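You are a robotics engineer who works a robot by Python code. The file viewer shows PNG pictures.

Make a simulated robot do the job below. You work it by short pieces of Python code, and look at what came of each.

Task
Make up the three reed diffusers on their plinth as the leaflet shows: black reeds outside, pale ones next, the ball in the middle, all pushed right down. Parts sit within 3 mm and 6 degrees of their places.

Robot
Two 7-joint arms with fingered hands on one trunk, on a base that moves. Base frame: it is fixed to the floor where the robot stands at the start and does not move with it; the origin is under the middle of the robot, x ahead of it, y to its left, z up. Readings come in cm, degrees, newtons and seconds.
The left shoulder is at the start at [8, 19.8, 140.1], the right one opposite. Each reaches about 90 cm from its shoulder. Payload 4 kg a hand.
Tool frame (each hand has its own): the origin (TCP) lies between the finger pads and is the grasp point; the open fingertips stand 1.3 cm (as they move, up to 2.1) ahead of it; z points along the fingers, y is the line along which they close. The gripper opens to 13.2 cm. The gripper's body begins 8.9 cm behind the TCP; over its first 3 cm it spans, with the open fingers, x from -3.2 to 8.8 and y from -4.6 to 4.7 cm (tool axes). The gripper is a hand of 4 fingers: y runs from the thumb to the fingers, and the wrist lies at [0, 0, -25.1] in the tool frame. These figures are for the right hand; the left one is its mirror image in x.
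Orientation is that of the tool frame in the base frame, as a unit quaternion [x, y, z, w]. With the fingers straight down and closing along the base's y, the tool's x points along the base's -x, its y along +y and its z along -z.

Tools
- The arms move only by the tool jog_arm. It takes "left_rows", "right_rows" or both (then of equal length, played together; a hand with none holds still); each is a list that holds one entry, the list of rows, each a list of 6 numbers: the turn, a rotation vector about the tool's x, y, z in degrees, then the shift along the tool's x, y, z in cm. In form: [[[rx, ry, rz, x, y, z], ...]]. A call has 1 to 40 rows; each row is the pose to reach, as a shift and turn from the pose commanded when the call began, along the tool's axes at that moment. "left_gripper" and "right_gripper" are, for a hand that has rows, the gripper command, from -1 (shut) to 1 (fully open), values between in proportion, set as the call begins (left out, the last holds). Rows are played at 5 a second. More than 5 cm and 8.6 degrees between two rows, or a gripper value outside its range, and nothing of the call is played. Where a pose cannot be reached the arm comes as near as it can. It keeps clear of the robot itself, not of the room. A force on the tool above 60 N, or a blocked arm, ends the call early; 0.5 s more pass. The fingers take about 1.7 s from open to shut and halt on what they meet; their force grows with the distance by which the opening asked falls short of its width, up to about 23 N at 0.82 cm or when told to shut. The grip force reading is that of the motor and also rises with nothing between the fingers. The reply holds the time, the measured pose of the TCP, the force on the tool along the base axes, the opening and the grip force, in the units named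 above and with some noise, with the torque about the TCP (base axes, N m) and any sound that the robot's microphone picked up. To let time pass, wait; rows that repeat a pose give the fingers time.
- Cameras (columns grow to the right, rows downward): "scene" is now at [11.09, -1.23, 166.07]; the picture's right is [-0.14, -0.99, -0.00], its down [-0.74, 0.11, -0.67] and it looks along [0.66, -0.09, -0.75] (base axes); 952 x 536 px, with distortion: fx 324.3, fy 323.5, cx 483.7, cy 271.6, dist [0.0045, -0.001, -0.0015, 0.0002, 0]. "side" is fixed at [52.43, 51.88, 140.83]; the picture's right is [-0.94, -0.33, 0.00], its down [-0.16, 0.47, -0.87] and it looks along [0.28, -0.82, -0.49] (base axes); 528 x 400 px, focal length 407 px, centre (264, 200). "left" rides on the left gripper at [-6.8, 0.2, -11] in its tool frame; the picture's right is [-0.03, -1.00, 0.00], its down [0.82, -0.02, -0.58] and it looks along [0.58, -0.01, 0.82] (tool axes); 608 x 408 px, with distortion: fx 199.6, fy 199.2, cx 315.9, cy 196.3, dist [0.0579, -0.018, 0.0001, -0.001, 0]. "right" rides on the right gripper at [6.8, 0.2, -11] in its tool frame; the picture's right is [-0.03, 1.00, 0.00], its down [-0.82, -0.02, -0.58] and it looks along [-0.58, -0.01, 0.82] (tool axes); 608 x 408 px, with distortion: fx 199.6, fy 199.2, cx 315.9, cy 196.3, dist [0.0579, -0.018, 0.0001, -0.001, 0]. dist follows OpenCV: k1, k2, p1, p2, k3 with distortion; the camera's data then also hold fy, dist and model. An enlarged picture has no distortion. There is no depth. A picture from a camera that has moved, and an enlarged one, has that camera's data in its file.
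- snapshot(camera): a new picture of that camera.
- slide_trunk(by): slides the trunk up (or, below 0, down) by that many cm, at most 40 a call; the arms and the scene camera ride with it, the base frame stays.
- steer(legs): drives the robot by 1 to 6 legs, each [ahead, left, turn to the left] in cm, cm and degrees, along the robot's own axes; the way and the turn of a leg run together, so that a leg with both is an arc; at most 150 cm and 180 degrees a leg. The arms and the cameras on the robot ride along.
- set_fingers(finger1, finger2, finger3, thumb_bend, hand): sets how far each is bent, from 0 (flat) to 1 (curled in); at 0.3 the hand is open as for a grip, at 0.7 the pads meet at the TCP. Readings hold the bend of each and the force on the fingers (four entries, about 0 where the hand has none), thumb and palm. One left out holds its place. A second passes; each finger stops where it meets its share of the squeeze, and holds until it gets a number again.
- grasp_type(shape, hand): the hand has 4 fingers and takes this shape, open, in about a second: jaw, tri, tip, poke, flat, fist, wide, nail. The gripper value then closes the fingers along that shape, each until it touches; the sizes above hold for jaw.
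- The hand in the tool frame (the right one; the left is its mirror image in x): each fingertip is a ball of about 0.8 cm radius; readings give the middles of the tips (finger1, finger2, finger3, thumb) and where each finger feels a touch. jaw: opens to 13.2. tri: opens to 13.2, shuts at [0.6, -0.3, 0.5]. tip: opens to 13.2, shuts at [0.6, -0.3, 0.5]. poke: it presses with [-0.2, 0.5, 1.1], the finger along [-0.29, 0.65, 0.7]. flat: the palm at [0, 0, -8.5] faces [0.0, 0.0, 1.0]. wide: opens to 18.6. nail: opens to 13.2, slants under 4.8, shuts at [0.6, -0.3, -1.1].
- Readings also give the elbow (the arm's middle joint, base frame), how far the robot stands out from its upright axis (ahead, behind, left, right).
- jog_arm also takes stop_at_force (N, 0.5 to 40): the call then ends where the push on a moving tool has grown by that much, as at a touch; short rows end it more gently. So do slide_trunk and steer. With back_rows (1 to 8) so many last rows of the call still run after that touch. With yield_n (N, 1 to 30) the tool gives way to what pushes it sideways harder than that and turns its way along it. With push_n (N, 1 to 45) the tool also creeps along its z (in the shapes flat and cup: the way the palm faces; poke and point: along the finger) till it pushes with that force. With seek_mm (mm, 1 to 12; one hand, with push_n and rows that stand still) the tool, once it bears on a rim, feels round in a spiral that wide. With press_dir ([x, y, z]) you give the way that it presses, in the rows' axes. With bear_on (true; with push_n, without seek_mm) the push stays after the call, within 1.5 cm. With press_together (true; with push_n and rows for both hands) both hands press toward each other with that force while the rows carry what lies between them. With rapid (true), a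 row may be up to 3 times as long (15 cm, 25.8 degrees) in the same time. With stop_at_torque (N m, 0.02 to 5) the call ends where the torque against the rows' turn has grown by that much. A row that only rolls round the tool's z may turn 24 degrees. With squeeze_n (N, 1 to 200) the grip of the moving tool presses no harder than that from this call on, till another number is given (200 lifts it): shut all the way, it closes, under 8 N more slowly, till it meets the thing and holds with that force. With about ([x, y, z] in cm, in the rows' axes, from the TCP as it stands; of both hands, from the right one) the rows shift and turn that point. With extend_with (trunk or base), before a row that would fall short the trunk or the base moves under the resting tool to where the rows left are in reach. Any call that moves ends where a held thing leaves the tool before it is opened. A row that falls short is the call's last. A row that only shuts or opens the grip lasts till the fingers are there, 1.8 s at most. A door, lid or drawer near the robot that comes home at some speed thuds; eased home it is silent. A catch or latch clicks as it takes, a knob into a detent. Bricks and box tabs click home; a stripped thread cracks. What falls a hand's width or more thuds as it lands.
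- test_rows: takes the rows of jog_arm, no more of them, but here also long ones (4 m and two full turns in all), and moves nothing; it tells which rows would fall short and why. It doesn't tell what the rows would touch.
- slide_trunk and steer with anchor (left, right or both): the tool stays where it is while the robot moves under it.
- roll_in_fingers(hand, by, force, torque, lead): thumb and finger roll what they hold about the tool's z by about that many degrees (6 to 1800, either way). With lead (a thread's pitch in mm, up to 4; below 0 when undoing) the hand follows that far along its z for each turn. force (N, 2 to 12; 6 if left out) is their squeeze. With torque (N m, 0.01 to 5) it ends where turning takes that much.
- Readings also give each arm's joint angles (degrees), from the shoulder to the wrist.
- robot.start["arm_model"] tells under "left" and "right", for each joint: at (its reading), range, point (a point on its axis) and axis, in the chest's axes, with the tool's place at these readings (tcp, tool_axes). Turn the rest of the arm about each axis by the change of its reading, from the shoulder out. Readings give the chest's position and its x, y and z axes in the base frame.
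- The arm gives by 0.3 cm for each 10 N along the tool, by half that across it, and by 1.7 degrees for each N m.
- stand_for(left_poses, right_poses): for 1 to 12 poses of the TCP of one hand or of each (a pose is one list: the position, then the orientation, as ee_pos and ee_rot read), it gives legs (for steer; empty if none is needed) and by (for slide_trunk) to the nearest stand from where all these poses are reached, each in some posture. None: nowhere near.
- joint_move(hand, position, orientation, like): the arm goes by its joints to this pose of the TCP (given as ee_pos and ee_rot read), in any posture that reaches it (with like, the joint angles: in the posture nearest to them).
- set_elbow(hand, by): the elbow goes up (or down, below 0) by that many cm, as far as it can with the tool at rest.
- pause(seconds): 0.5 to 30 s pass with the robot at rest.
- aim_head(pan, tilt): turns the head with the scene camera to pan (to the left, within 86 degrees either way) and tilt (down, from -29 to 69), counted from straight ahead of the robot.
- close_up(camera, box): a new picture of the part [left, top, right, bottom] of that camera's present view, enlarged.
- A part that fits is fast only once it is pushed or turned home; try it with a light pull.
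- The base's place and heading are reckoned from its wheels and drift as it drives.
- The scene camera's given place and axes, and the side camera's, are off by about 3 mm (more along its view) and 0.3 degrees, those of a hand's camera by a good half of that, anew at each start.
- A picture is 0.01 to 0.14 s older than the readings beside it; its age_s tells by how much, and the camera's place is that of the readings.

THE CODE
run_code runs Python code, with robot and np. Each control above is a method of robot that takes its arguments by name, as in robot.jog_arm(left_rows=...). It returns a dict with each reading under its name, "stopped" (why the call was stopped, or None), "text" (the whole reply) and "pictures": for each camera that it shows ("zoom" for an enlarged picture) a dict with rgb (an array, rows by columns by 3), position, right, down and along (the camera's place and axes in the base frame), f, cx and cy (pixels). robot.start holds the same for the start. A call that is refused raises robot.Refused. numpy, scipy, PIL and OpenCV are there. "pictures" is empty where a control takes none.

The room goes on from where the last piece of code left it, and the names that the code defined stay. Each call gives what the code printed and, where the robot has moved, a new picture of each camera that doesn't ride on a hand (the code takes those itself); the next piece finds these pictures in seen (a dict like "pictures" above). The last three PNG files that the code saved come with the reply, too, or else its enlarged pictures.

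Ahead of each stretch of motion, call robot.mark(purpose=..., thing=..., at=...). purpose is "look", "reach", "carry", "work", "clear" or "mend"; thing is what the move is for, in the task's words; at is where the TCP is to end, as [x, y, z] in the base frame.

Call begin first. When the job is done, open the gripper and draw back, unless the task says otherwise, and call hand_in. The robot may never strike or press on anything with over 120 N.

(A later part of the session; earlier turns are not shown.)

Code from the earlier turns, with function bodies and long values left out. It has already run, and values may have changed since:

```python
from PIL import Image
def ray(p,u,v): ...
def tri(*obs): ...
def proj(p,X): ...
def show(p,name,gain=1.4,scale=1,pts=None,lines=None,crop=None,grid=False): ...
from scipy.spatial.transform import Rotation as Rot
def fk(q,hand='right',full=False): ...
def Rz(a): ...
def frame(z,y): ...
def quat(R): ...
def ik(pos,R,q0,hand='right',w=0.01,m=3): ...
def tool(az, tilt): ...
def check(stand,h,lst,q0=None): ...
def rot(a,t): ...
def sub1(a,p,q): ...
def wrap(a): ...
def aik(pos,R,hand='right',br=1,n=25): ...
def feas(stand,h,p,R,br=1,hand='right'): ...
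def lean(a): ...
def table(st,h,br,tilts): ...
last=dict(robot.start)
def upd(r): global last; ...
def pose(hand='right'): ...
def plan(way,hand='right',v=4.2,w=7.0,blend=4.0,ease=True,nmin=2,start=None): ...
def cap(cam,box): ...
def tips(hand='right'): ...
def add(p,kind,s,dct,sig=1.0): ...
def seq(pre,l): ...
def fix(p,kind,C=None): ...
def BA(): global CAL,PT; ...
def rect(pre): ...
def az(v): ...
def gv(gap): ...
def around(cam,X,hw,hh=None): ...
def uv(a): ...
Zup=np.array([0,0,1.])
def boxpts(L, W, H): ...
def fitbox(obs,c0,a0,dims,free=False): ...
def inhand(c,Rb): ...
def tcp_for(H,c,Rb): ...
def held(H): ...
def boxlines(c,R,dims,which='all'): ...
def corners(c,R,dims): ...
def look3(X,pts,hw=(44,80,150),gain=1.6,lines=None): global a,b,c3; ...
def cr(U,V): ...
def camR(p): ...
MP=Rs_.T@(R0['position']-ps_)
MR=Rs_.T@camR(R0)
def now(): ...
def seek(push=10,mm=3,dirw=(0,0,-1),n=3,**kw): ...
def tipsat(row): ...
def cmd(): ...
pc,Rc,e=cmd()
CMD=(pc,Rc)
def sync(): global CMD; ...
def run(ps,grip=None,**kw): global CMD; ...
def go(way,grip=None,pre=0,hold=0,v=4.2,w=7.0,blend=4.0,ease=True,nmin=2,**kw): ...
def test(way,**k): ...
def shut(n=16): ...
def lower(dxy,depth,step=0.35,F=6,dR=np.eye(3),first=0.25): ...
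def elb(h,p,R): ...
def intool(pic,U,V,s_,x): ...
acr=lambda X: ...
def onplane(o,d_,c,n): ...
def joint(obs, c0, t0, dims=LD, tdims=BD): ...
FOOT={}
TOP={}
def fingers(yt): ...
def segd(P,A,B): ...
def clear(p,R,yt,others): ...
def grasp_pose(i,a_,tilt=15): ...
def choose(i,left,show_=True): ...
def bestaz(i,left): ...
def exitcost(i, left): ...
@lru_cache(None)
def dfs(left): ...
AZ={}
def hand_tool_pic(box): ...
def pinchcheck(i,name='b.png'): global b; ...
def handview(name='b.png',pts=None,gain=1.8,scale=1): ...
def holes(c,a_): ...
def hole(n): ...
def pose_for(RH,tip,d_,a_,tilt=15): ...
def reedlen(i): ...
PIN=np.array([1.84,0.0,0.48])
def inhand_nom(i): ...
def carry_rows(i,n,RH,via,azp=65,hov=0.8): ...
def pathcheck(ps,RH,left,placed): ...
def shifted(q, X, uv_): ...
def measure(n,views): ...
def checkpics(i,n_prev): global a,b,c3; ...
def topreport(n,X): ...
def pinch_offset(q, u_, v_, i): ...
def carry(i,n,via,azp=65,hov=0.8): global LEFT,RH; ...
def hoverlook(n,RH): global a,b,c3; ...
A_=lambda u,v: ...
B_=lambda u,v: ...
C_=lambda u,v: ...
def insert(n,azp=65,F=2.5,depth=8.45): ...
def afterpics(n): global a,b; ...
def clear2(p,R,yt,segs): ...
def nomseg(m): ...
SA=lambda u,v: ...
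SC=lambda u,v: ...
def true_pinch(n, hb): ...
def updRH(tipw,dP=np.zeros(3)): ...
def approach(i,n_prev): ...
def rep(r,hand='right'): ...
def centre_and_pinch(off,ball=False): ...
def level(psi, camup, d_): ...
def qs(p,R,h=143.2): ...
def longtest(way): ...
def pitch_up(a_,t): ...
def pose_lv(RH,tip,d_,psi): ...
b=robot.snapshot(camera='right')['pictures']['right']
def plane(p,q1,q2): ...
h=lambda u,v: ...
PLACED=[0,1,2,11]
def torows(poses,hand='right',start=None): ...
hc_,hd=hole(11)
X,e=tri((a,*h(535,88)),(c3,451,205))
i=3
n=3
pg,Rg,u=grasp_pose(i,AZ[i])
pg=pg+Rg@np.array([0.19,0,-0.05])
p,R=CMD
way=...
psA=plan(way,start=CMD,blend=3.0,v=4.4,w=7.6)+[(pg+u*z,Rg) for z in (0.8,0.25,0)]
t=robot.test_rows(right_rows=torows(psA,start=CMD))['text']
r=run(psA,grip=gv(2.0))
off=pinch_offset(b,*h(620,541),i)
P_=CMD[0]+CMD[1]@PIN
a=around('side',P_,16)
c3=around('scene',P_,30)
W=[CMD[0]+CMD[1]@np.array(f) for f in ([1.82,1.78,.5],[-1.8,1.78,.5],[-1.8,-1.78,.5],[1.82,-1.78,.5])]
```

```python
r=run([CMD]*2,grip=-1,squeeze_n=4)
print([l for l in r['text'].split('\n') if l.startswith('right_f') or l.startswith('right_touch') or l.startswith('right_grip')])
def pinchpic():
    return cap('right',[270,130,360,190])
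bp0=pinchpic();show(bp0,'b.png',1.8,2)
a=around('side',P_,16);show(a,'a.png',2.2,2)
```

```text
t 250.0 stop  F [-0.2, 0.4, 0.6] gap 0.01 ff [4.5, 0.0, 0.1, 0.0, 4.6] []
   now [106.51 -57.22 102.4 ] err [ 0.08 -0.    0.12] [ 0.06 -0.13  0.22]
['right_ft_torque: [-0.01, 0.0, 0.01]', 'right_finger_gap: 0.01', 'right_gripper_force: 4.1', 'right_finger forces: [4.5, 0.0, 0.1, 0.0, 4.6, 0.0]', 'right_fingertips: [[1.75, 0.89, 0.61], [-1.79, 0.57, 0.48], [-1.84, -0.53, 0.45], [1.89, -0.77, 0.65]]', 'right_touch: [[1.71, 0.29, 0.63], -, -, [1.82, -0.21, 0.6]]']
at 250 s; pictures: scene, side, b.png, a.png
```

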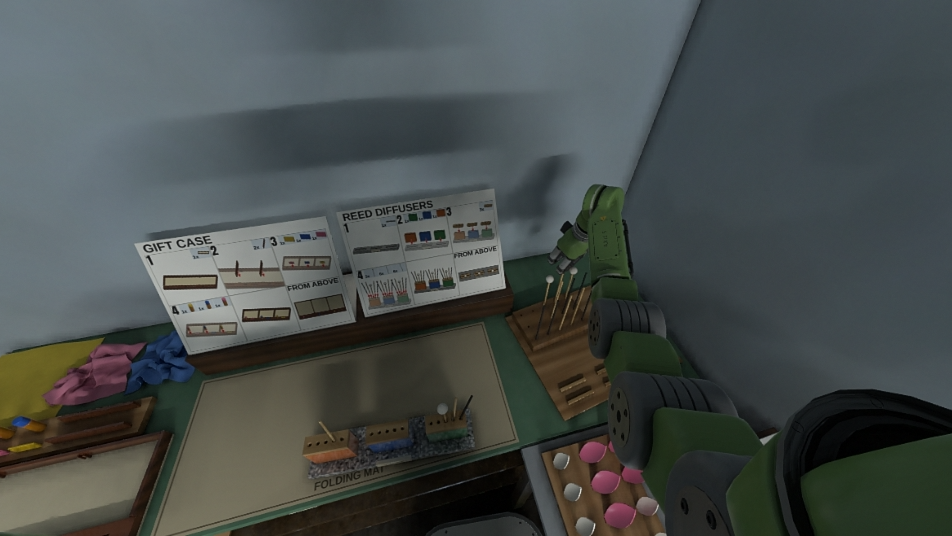

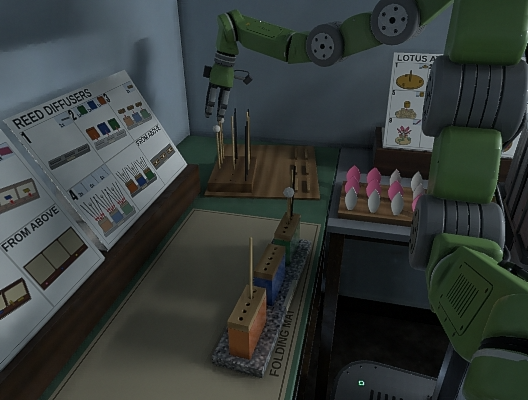

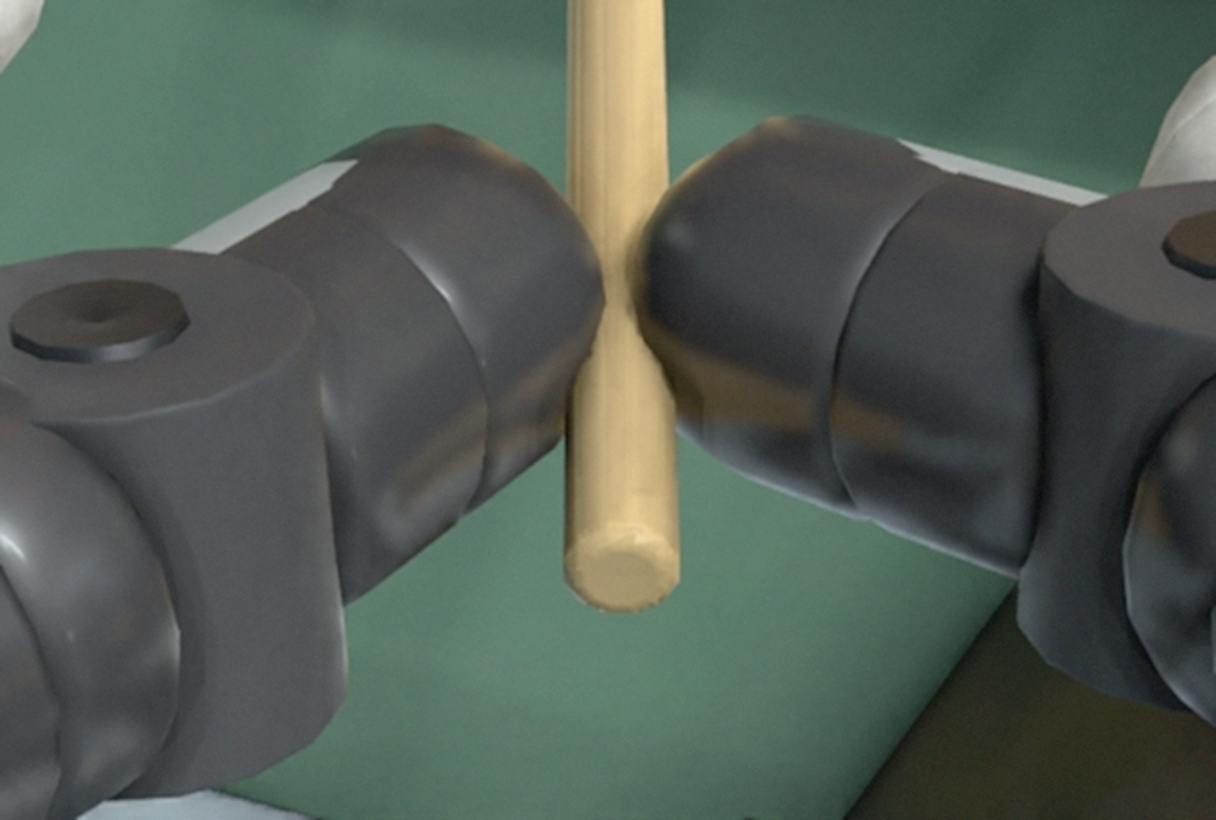

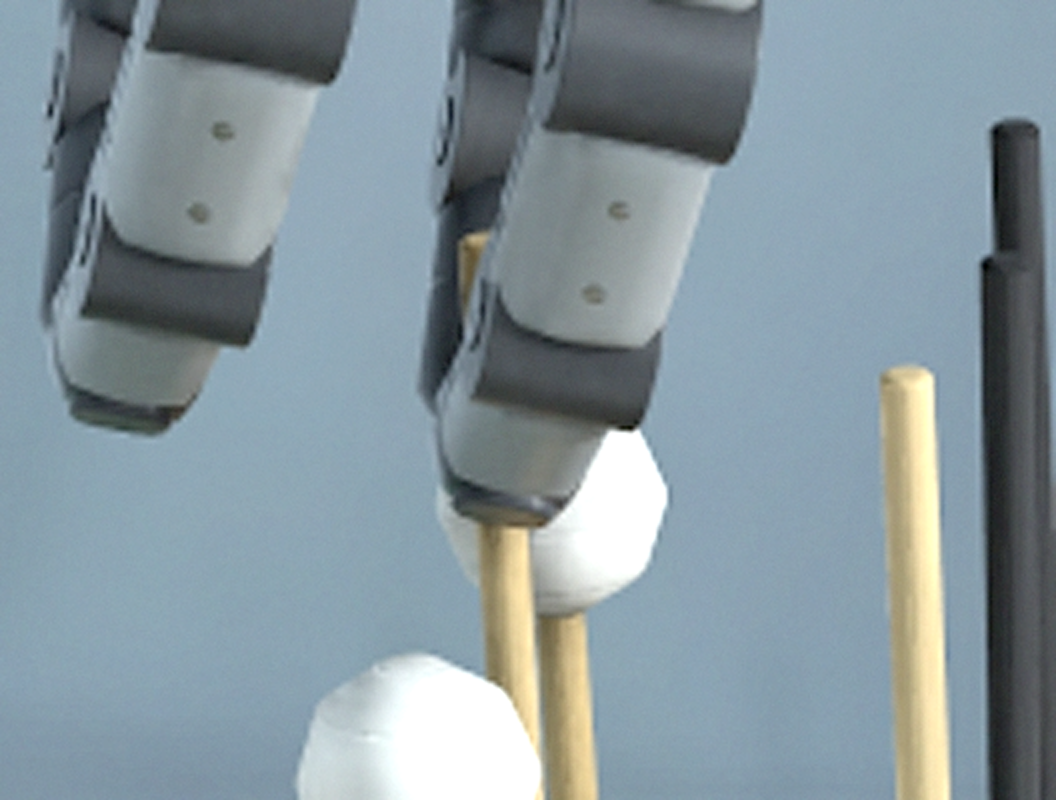

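```python
PIN=np.array([1.82,0.03,0.6])
AZP=40
carry(i,n,[(102.9,-57.4),(101.9,-54),(99.5,-48,33),(88,-31,38)],azp=AZP,hov=0.9)
print(last['right_fingertips'],last['right_touch'] if 'right_touch' in last else '')
bp1=pinchpic();show(bp1,'b.png',1.8,1)
```

```text
rows 20 rack 1.0 placed 0.8 hand 3.6 every row is in reach
t 254.6 stop  F [-0.4, -0.3, -0.7] gap 0.01 ff [3.9, 0.0, 0.0, 0.1, 3.9] []
   now [ 73.45 -16.59 111.92] err [-0.07  0.26  0.04] [ 0.02 -0.09  0.1 ]
pred hole [[199.0, 228.0], [606.0, 179.0], [994.0, 209.0]]
[[1.75, 0.89, 0.61], [-1.79, 0.57, 0.48], [-1.84, -0.53, 0.45], [1.89, -0.77, 0.65]] [[1.7, 0.29, 0.56], None, None, [1.71, -0.23, 0.65]]
at 255 s; pictures: scene, side, a.png, b.png
```

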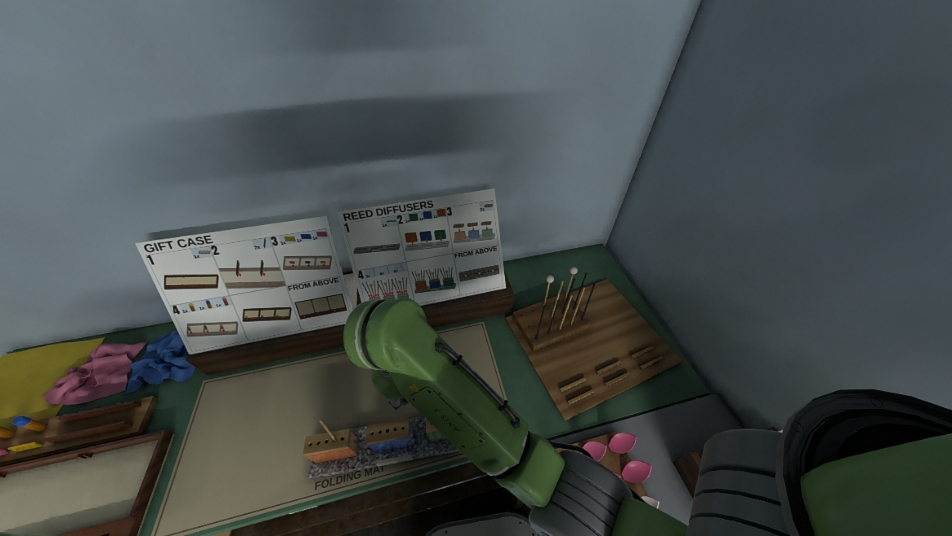

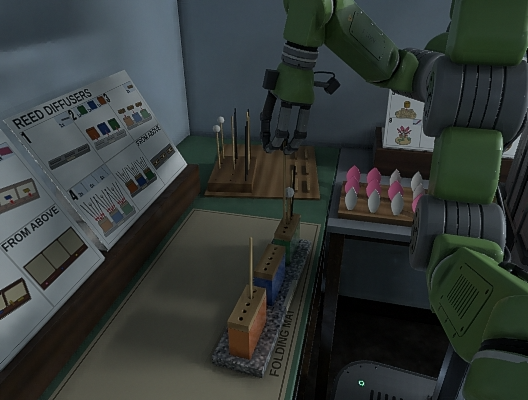

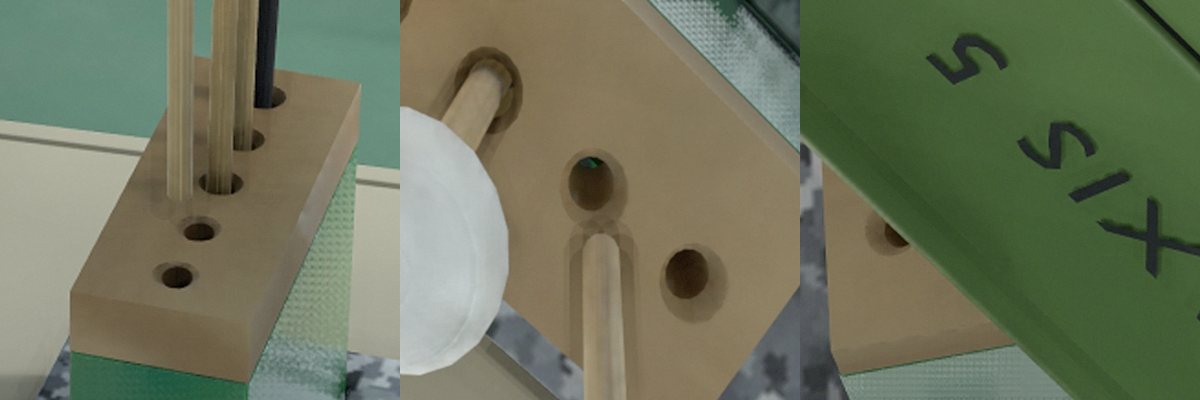

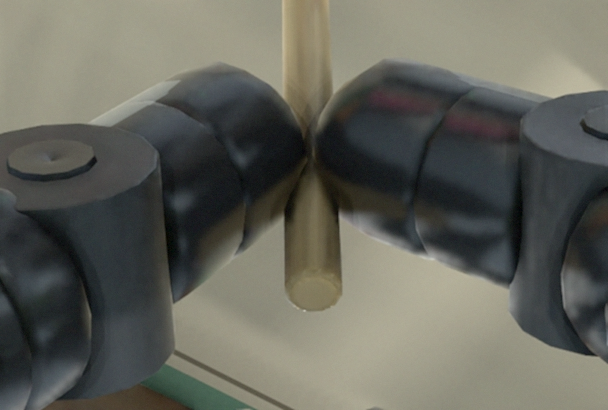

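```python
tipw=measure(n,[(a,A_(180,197),A_(198,228)),(b,B_(601,249),B_(594,186))])
dP=true_pinch(n,B_(594,186))
RH=updRH(tipw,dP*0.6)
```

```text
tip-hole [0.28 0.44 0.95] along 0.99 off [ 0.28  0.35 -0.03] [0.01, 0.01]
pinch off [-0.01  0.46  0.  ]
length 18.44 turn 0.9
at 255 s; pictures: none, as the robot has not moved
```

```python
dep=insert(n,azp=AZP,F=2.5,depth=8.45)
print(last['right_touch'],last['right_finger forces'])
afterpics(n)
bp2=pinchpic();show(bp2,'b.png',1.8,1)
```

```text
t 260.0 stop  F [0.2, -0.6, 1.6] gap 0.01 ff [4.0, 0.0, 0.1, 0.0, 4.0] []
   now [ 73.46 -17.98 102.57] err [-0.1   0.04  0.08] [-0.    0.05  0.24]
depth 8.45
[[1.69, 0.26, 0.65], None, None, [1.73, -0.24, 0.51]] [4.0, 0.0, 0.1, 0.0, 4.0, 0.0]
at 260 s; pictures: scene, side, a.png, b.png
```

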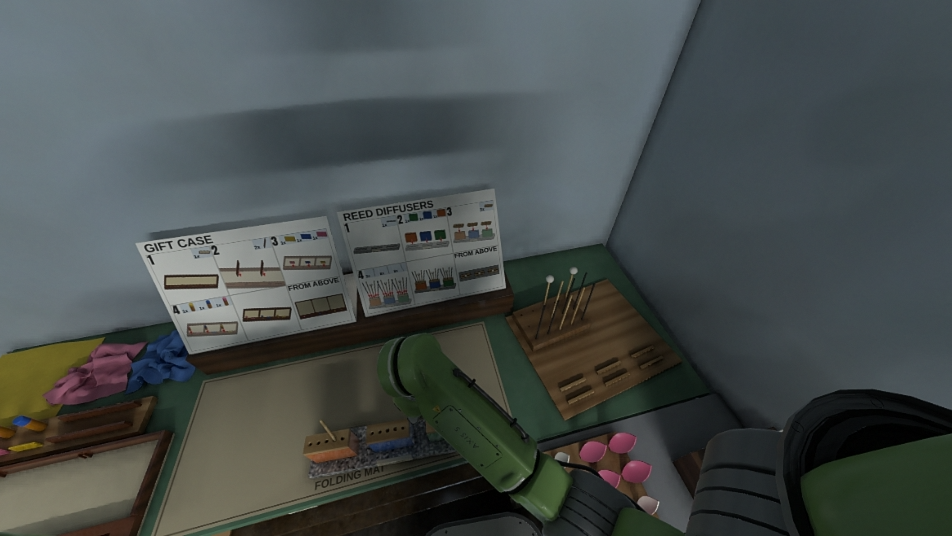

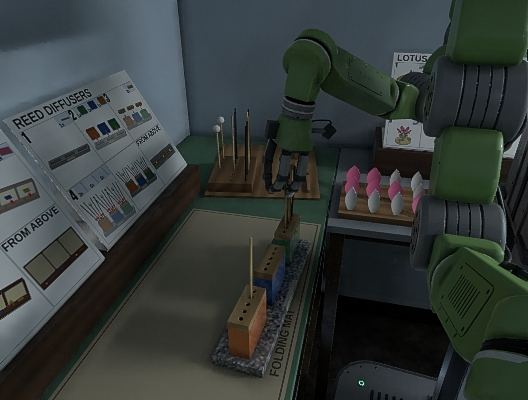

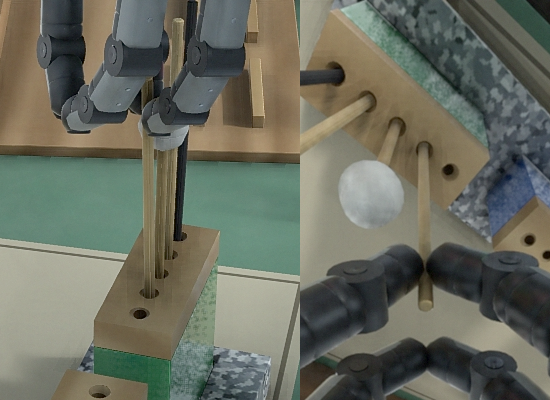

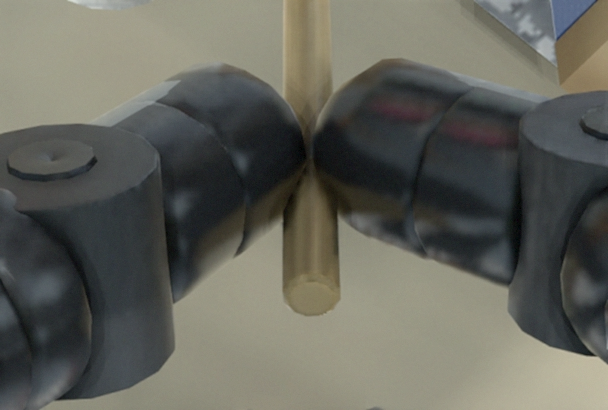

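```python
PLACED.append(3);PIN=np.array([1.84,0.0,0.52])
i=10;n=4
approach(i,3)
checkpics(i,3)
def pinchviews(i):
    global pa,pc
    P_=CMD[0]+CMD[1]@PIN
    pa=around('side',P_,16);pc=around('scene',P_,30)
    W=[CMD[0]+CMD[1]@np.array(f) for f in last['right_fingertips']]
    ims=[]
    show(pa,'tmp.png',2.2,1,pts=W+[TOP[i]],lines=[(TOP[i]-(TOP[i]-FOOT[i])*.15,FOOT[i])],crop=(64,0,464,400));ims.append(np.array(Image.open('tmp.png')))
    show(pc,'tmp.png',2.2,1,pts=W+[TOP[i]],lines=[(TOP[i]-(TOP[i]-FOOT[i])*.15,FOOT[i])],crop=(226,68,726,468));ims.append(np.array(Image.open('tmp.png')))
    Image.fromarray(np.hstack(ims)).save('c.png');import os;os.remove('tmp.png')
pinchviews(i)
```

```text
rows 16 clear 1.6 0.8 every row is in reach
t 261.6 stop  F [-0.5, -0.5, -0.4] gap 1.83 ff [0.0, 0.0, 0.0, 0.0, 0.1] []
   now [ 73.48 -17.95 102.36] err [-0.08  0.07 -0.13] [ 0.05 -0.08  0.17]
t 265.1 stop  F [0.2, -0.5, 0.5] gap 1.86 ff [0.1, 0.1, 0.0, 0.0, 0.1] []
   now [ 93.32 -47.22 102.24] err [ 0.01  0.05 -0.05] [ 0.09 -0.01 -0.06]
at 265 s; pictures: scene, side, a.png, c.png
```

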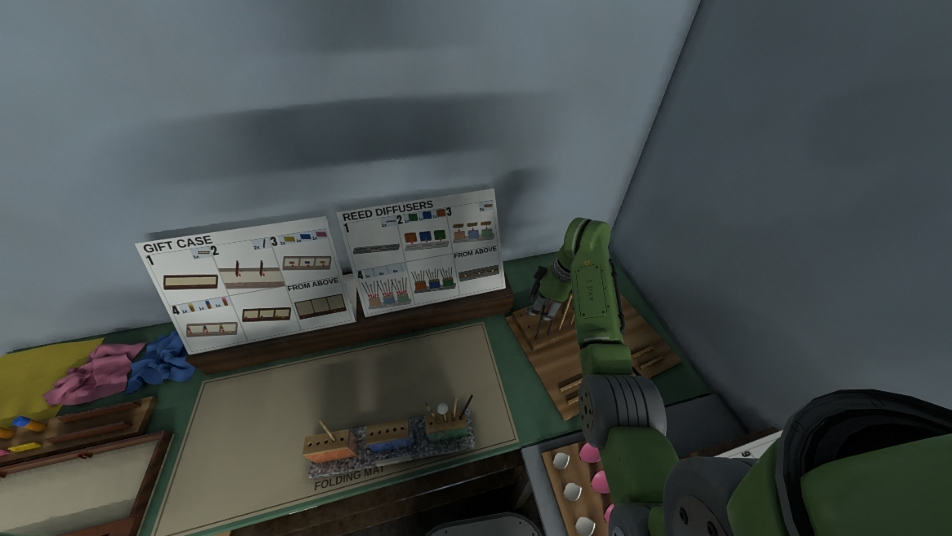

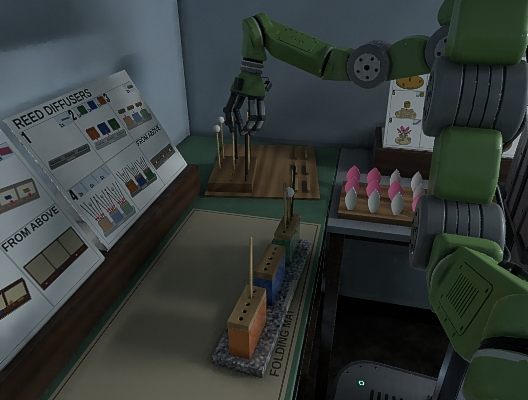

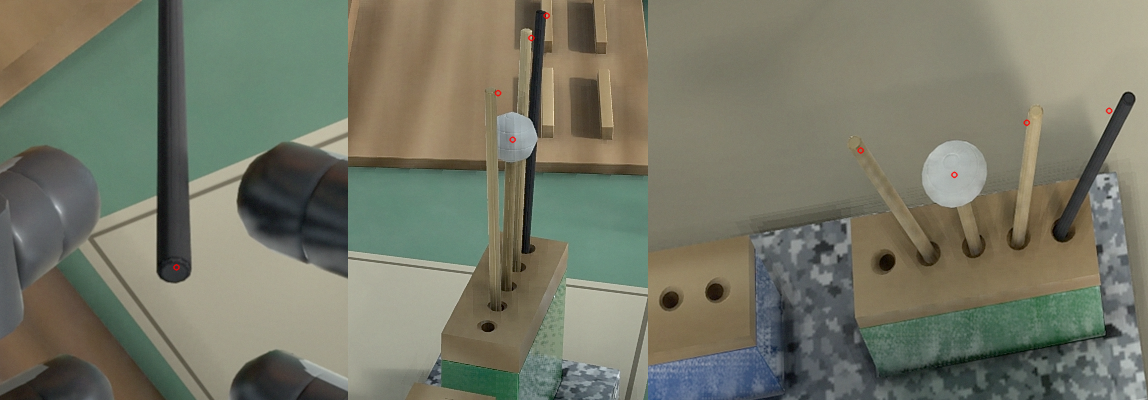

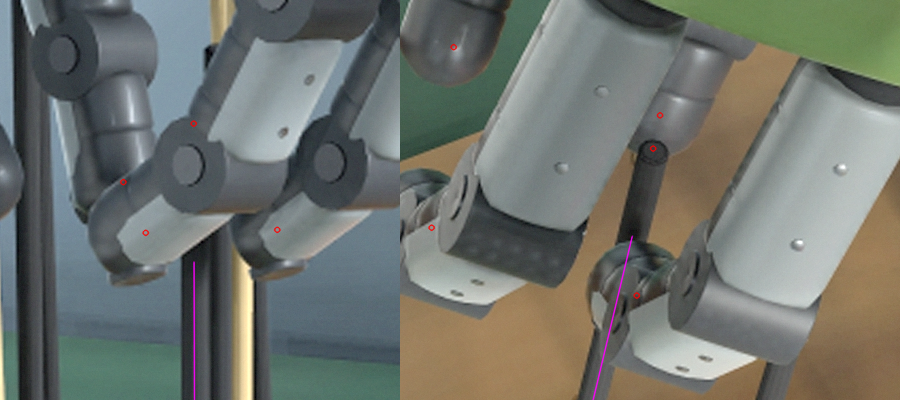

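```python
X,e=tri((a,*SA(489,92)),(c3,*SC(855,142)));topreport(3,X)
print(pinch_offset(b,174+130,269,i))
def pinch(off=None,ball=False):
    global bp0
    if off is not None:
        p,R=CMD;run([(p+R@off,R)]*2)
    r=run([CMD]*(6 if ball else 2),grip=-1,squeeze_n=4);ff=last['right_finger forces']
    if ff[0]<2.5 or ff[4]<2.5: run([CMD]*2);ff=last['right_finger forces']
    print(last['right_touch']);bp0=pinchpic()
    assert ff[0]>2.5 and ff[4]>2.5
def pp():
    q=pinchpic();ims=[]
    for z in (bp0,q):
        show(z,'tmp.png',1.8,1,crop=(154,0,454,400));ims.append(np.array(Image.open('tmp.png')))
    Image.fromarray(np.hstack(ims)).save('b.png');import os;os.remove('tmp.png');print(last['right_touch'])
pinch();AZP=65
carry(i,n,[(90.5,-44)],azp=AZP,hov=0.9);pp()
```

```text
Traceback (most recent call last):
  File "code108", line 2, in <module>
    X,e=tri((a,*SA(489,92)),(c3,*SC(855,142)));topreport(3,X)
        ~~~^^^^^^^^^^^^^^^^^^^^^^^^^^^^^^^^^^^
  File "code4", line 14, in tri
    for p,u,v in obs:
        ^^^^^
ValueError: too many values to unpack (expected 3)
at 265 s; pictures: none, as the robot has not moved
```

```python
X,e=tri(SA(489,92),SC(855,142));topreport(3,X)
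print(pinch_offset(b,174+130,269,i))
def pinch(off=None,ball=False):
    global bp0
    if off is not None:
        p,R=CMD;run([(p+R@off,R)]*2)
    r=run([CMD]*(6 if ball else 2),grip=-1,squeeze_n=4);ff=last['right_finger forces']
    if ff[0]<2.5 or ff[4]<2.5: run([CMD]*2);ff=last['right_finger forces']
    print(last['right_touch']);bp0=pinchpic()
    assert ff[0]>2.5 and ff[4]>2.5
def pp():
    q=pinchpic();ims=[]
    for z in (bp0,q):
        show(z,'tmp.png',1.8,1,crop=(154,0,454,400));ims.append(np.array(Image.open('tmp.png')))
    Image.fromarray(np.hstack(ims)).save('b.png');import os;os.remove('tmp.png');print(last['right_touch'])
pinch();AZP=65
carry(i,n,[(90.5,-44)],azp=AZP,hov=0.9);pp()
```

```text
3 top [ 72.59 -18.54 103.11] out 11.56 lean fan 6.3 (nom 5.5 ) lean out 1.5 dev 1.7
[ 0.05  0.   -0.01]
t 266.6 stop  F [0.5, 0.1, -0.6] gap 0.06 ff [3.5, 0.1, 0.0, 0.0, 3.5] []
   now [ 93.32 -47.23 102.22] err [ 0.01  0.04 -0.07] [ 0.06 -0.03 -0.09]
[[1.83, 0.37, 0.5], None, None, [1.82, -0.12, 0.5]]
rows 17 rack 3.3 placed 1.2 hand 2.9 every row is in reach
t 270.6 stop  F [0.0, 0.2, 0.2] gap 0.0 ff [3.0, 0.1, 0.1, 0.0, 3.0] []
   now [ 72.88 -12.78 111.1 ] err [-0.01 -0.04 -0.24] [-0.08  0.07 -0.1 ]
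pred hole [[208.0, 225.0], [600.0, 179.0], [999.0, 207.0]]
[[1.76, 0.39, 0.61], None, None, [1.74, -0.11, 0.57]]
at 271 s; pictures: scene, side, a.png, b.png
```

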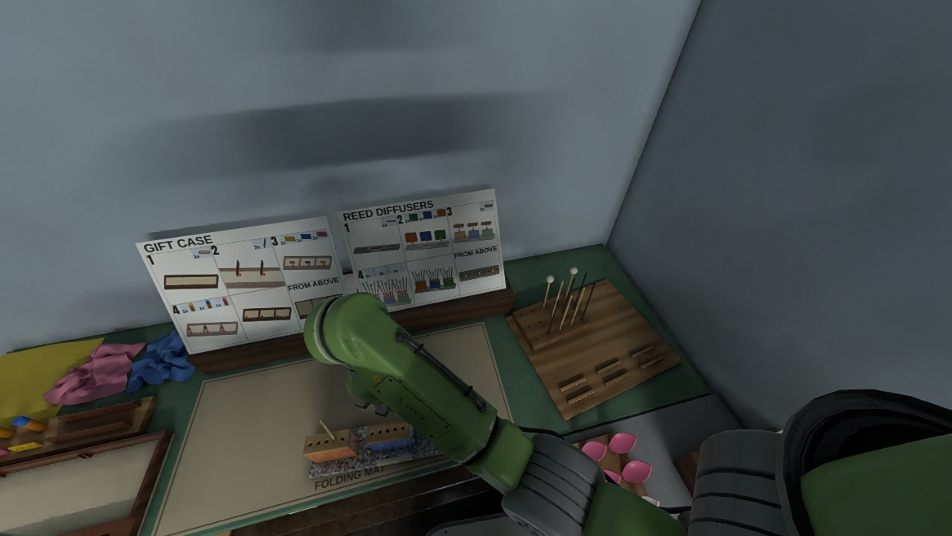

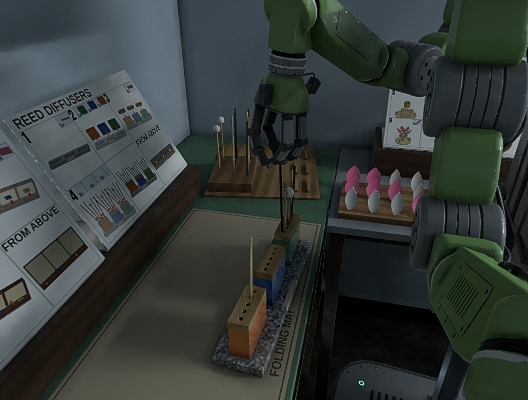

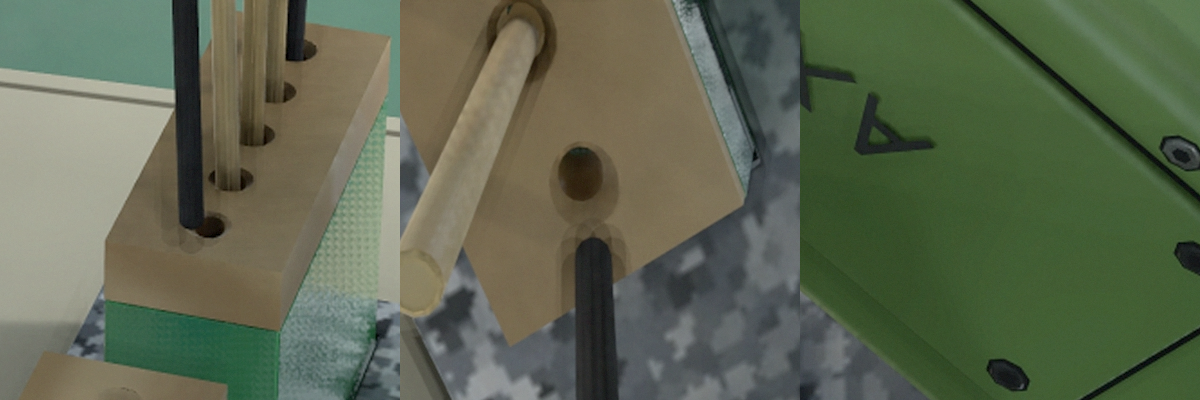

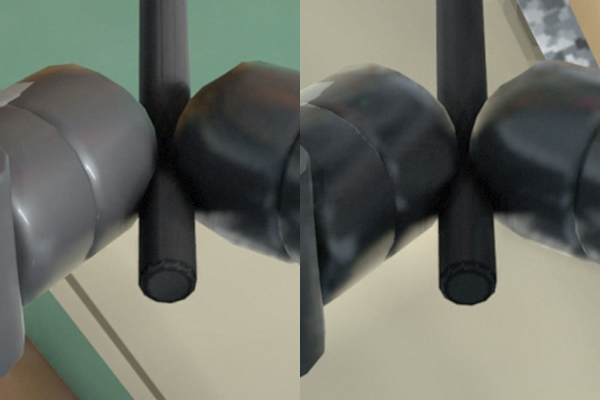

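```python
tipw=measure(n,[(a,A_(191,222),A_(207,224)),(b,B_(594,254),B_(584,186))])
dP=true_pinch(n,B_(584,186))
RH=updRH(tipw,dP*0.6)
v_=tipw-hole(n)[0];assert np.linalg.norm(v_)<1.5 and v_@hole(n)[1]>0.3
dep=insert(n,azp=AZP,F=2.5,depth=8.45)
afterpics(n);pp()
```

```text
tip-hole [0.14 0.71 0.47] along 0.6 off [ 0.14  0.59 -0.11] [0.02, 0.02]
pinch off [-0.12  0.21  0.  ]
length 18.83 turn 1.6
t 275.4 stop  F [-0.6, -0.3, -0.6] gap 0.0 ff [0.0, 0.1, 0.0, 0.0, 0.1] []
   now [ 72.95 -14.61 102.46] err [-0.07 -0.05  0.01] [-0.17 -0.12  0.23]
depth 8.45
[[1.76, 0.39, 0.61], None, None, [1.74, -0.11, 0.57]]
at 275 s; pictures: scene, side, a.png, b.png
```

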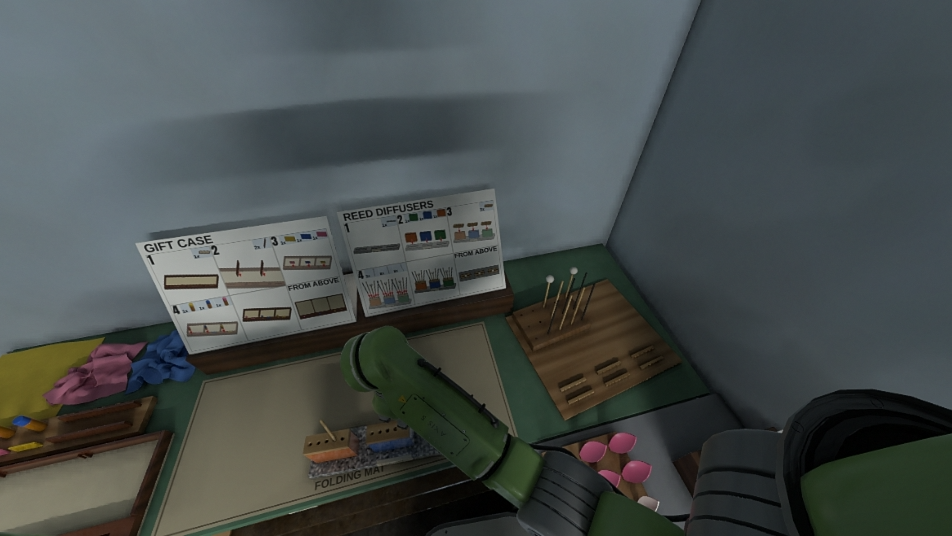

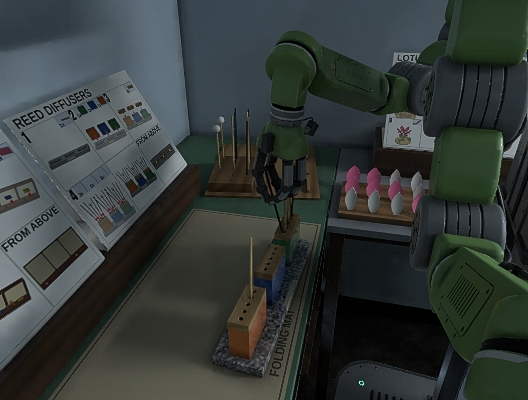

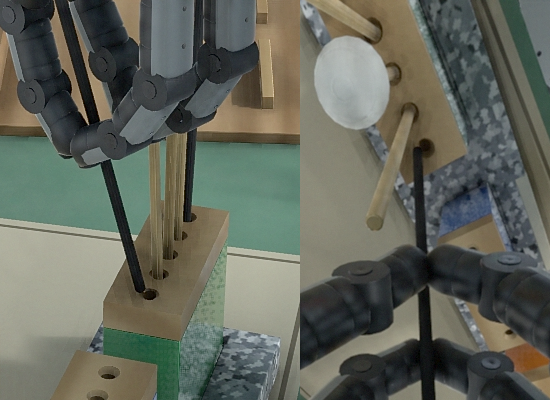

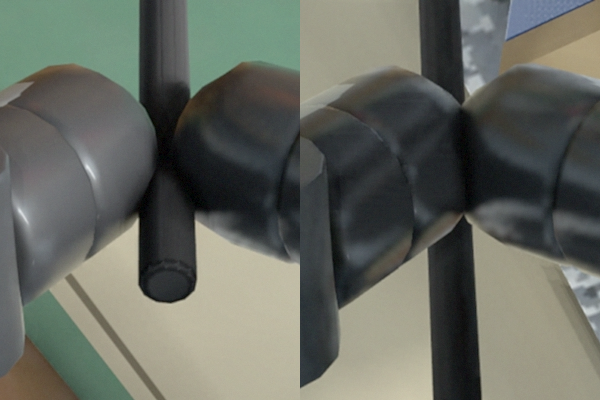

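```python
hc_,hd=hole(n)
a=around('side',hc_+Zup*0.6,14);b=around('right',hc_,34);a2=around('side',hc_+Zup*10,62)
b2=fix(cap('right',[166,80,466,281]),'right')
ims=[]
for q,cp in ((a,(0,0,528,400)),(b,(104,0,504,400))):
    show(q,'tmp.png',2.2,1,crop=cp,pts=[hc_]);ims.append(np.array(Image.open('tmp.png')))
Image.fromarray(np.hstack(ims)).save('a.png');import os;os.remove('tmp.png')
show(a2,'b.png',2.2,2);show(b2,'c.png',2.2,2)
print(last['right_fingertips'],last['right_bend'],last['right_touch'],last['right_finger forces'],last['right_joint angles'])
```

```text
[[1.79, 0.74, 0.43], [-1.8, 0.5, 0.42], [-1.78, -0.53, 0.4], [1.91, -0.48, 0.37]] [0.7, 0.71, 0.72, 0.7] [[1.76, 0.39, 0.61], None, None, [1.74, -0.11, 0.57]] [0.0, 0.1, 0.0, 0.0, 0.1, 0.0] [-49.3, -17.8, 68.1, 61.8, 124.2, 137.0, 20.4]
at 275 s; pictures: a.png, b.png, c.png
```

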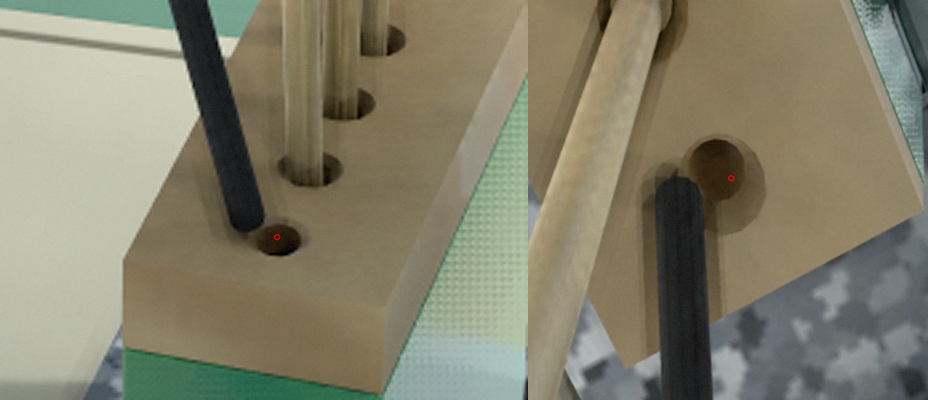

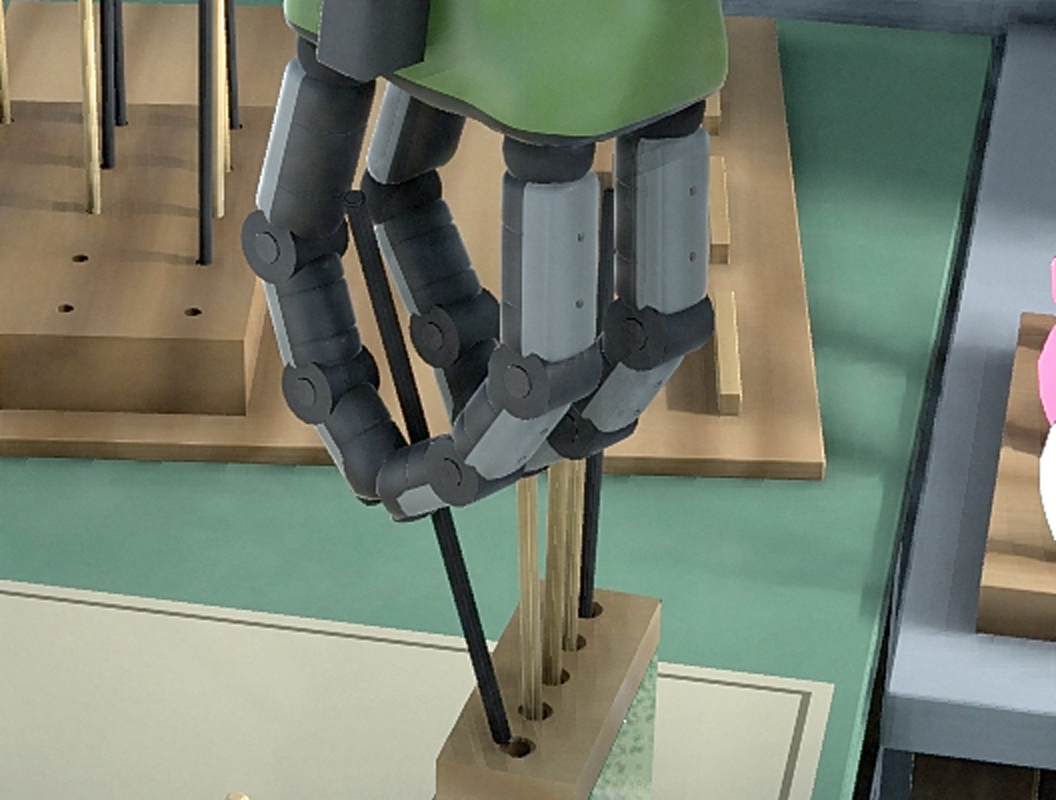

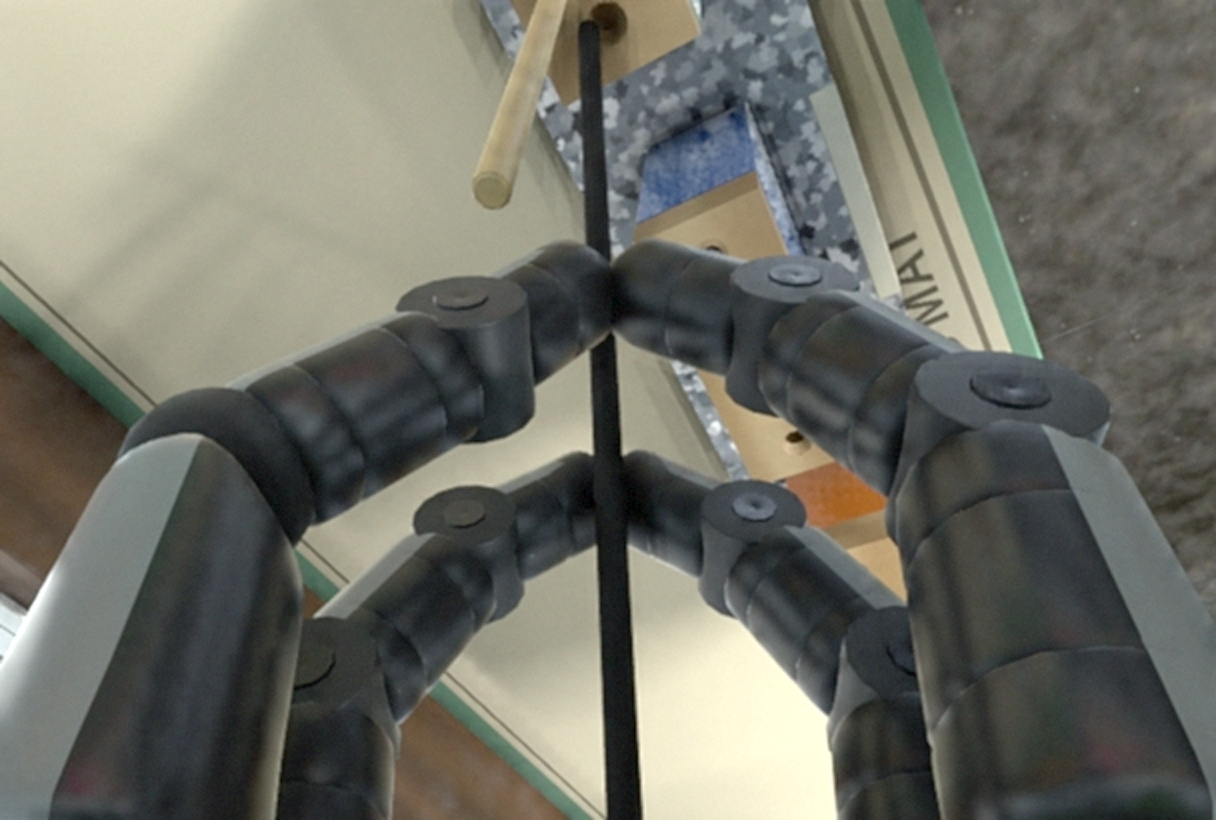

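```python
Ht=tri((a,277,236),(b,727-528+104,186))
T,e=tri((shifted(a,hc_,(277,236)),247,222),(shifted(b,hc_,(727-528+104,186)),679-528+104,197));print('tip-hole',T-hc_,e)
o1,n1=plane(a2,h(355,198),h(501,735));o2,n2=plane(b2,h(590,30),h(622,815))
d_=np.cross(n1,n2);d_/=np.linalg.norm(d_);d_*=np.sign(d_[2]);print('dir',d_,np.degrees(np.arccos(d_[2])),az(d_),'planes',np.degrees(np.arccos(abs(n1@n2))))
o,dd=ray(a2,*h(355,198));U=onplane(o,dd,o2,n2);print('top',U,np.linalg.norm(U-T))
p,R=CMD;dPh=true_pinch(n,(727-528+104,186))
Tt=R.T@(T-p-dPh);dt=R.T@d_;print('tool tip',Tt,'dir',dt)
C=np.array([-1.79,0,0.41]);s_=(C-Tt)@dt;print('s',s_,'offset',Tt+dt*s_-C)
print(R)
```

```text
tip-hole [ 0.48 -0.13  0.04] [0.02, 0.02]
dir [0.06 0.39 0.92] 23.21937652429066 80.80021058386411 planes 53.191458643356114
top [ 74.02 -10.54 109.95] 19.867030849929314
pinch off [0.01 0.14 0.  ]
tool tip [ 4.21 -0.42 10.62] dir [-0.44  0.03 -0.9 ]
s 11.809686663740552 offset [ 0.85 -0.11 -0.41]
[[-0.41 -0.91  0.1 ]
 [-0.91  0.42  0.02]
 [-0.06 -0.08 -0.99]]
at 275 s; pictures: none, as the robot has not moved
```

```python
def cusp_pose(T,d_,s_,phi,azh,off=0.94):
    ut=np.array([-np.sin(np.radians(phi)),0,-np.cos(np.radians(phi))]);nn=np.array([np.cos(np.radians(phi)),0,-np.sin(np.radians(phi))])
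    Rr=tool(azh,phi);Rr=Rot.align_vectors([d_],[Zup])[0].as_matrix()@Rr
    return T+d_*s_-Rr@(C+off*nn)-dPh,Rr
ld=lambda t,a_:uv(a_)*np.sin(np.radians(t))+Zup*np.cos(np.radians(t))
p0,R0=cusp_pose(T,d_,11.8,26,66);print(p0-CMD[0],np.degrees(Rot.from_matrix(R0@CMD[1].T).as_rotvec()))
way=[cusp_pose(T,ld(23.2+(12.5-23.2)*f,80.8+(76-80.8)*f),11.8+(17.6-11.8)*min(1,f*1.15),26+(10-26)*f,66) for f in (0.33,0.66,1)]
ps=plan(way,start=CMD,v=0.9,w=2.5,blend=1)
print(len(ps),[round(float(clear2(p_,R_,0.6,[nomseg(m) for m in PLACED])),1) for p_,R_ in ps],ps[-1][0])
t=robot.test_rows(right_rows=torows(ps,start=CMD))['text'];print(t[:60]);assert 'every row' in t
robot.mark(purpose='mend',thing='black reed beside its hole',at=[round(float(x),1) for x in ps[-1][0]])
run(ps)
def mendpics():
    global a,b,a2,b2
    a=around('side',hc_+Zup*0.6,14);b=around('right',hc_,34);a2=around('side',hc_+Zup*10,62)
    b2=fix(cap('right',[256,160,376,241]),'right')
    ims=[]
    for q,cp in ((a,(0,0,528,400)),(b,(104,0,504,400))):
        show(q,'tmp.png',2.2,1,crop=cp,pts=[hc_]);ims.append(np.array(Image.open('tmp.png')))
    Image.fromarray(np.hstack(ims)).save('a.png');import os;os.remove('tmp.png')
    show(a2,'b.png',2.2,2);show(b2,'c.png',2.2,2)
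    print(last['right_fingertips'],last['right_bend'],last['right_touch'],last['right_finger forces'])
mendpics()
```

```text
[ 0.12 -0.06  0.  ] [-0.4  -0.82  1.79]
10 [1.1, 1.2, 1.4, 1.8, 2.3, 2.9, 3.6, 4.2, 4.7, 4.9] [ 73.32 -15.43 109.13]
every row is in reach
right fingertips at the last pose, as 
t 277.6 stop  F [-0.1, 0.4, -0.4] gap 0.0 ff [0.0, 0.0, 0.0, 0.0, 0.0] []
   now [ 73.42 -15.46 109.  ] err [ 0.11 -0.03 -0.13] [-0.06 -0.11  0.08]
[[1.79, 0.74, 0.43], [-1.8, 0.5, 0.42], [-1.78, -0.53, 0.4], [1.91, -0.48, 0.37]] [0.7, 0.71, 0.72, 0.7] [[1.76, 0.39, 0.61], None, None, [1.74, -0.11, 0.57]] [0.0, 0.0, 0.0, 0.0, 0.0, 0.0]
at 278 s; pictures: scene, side, a.png, b.png, c.png
```

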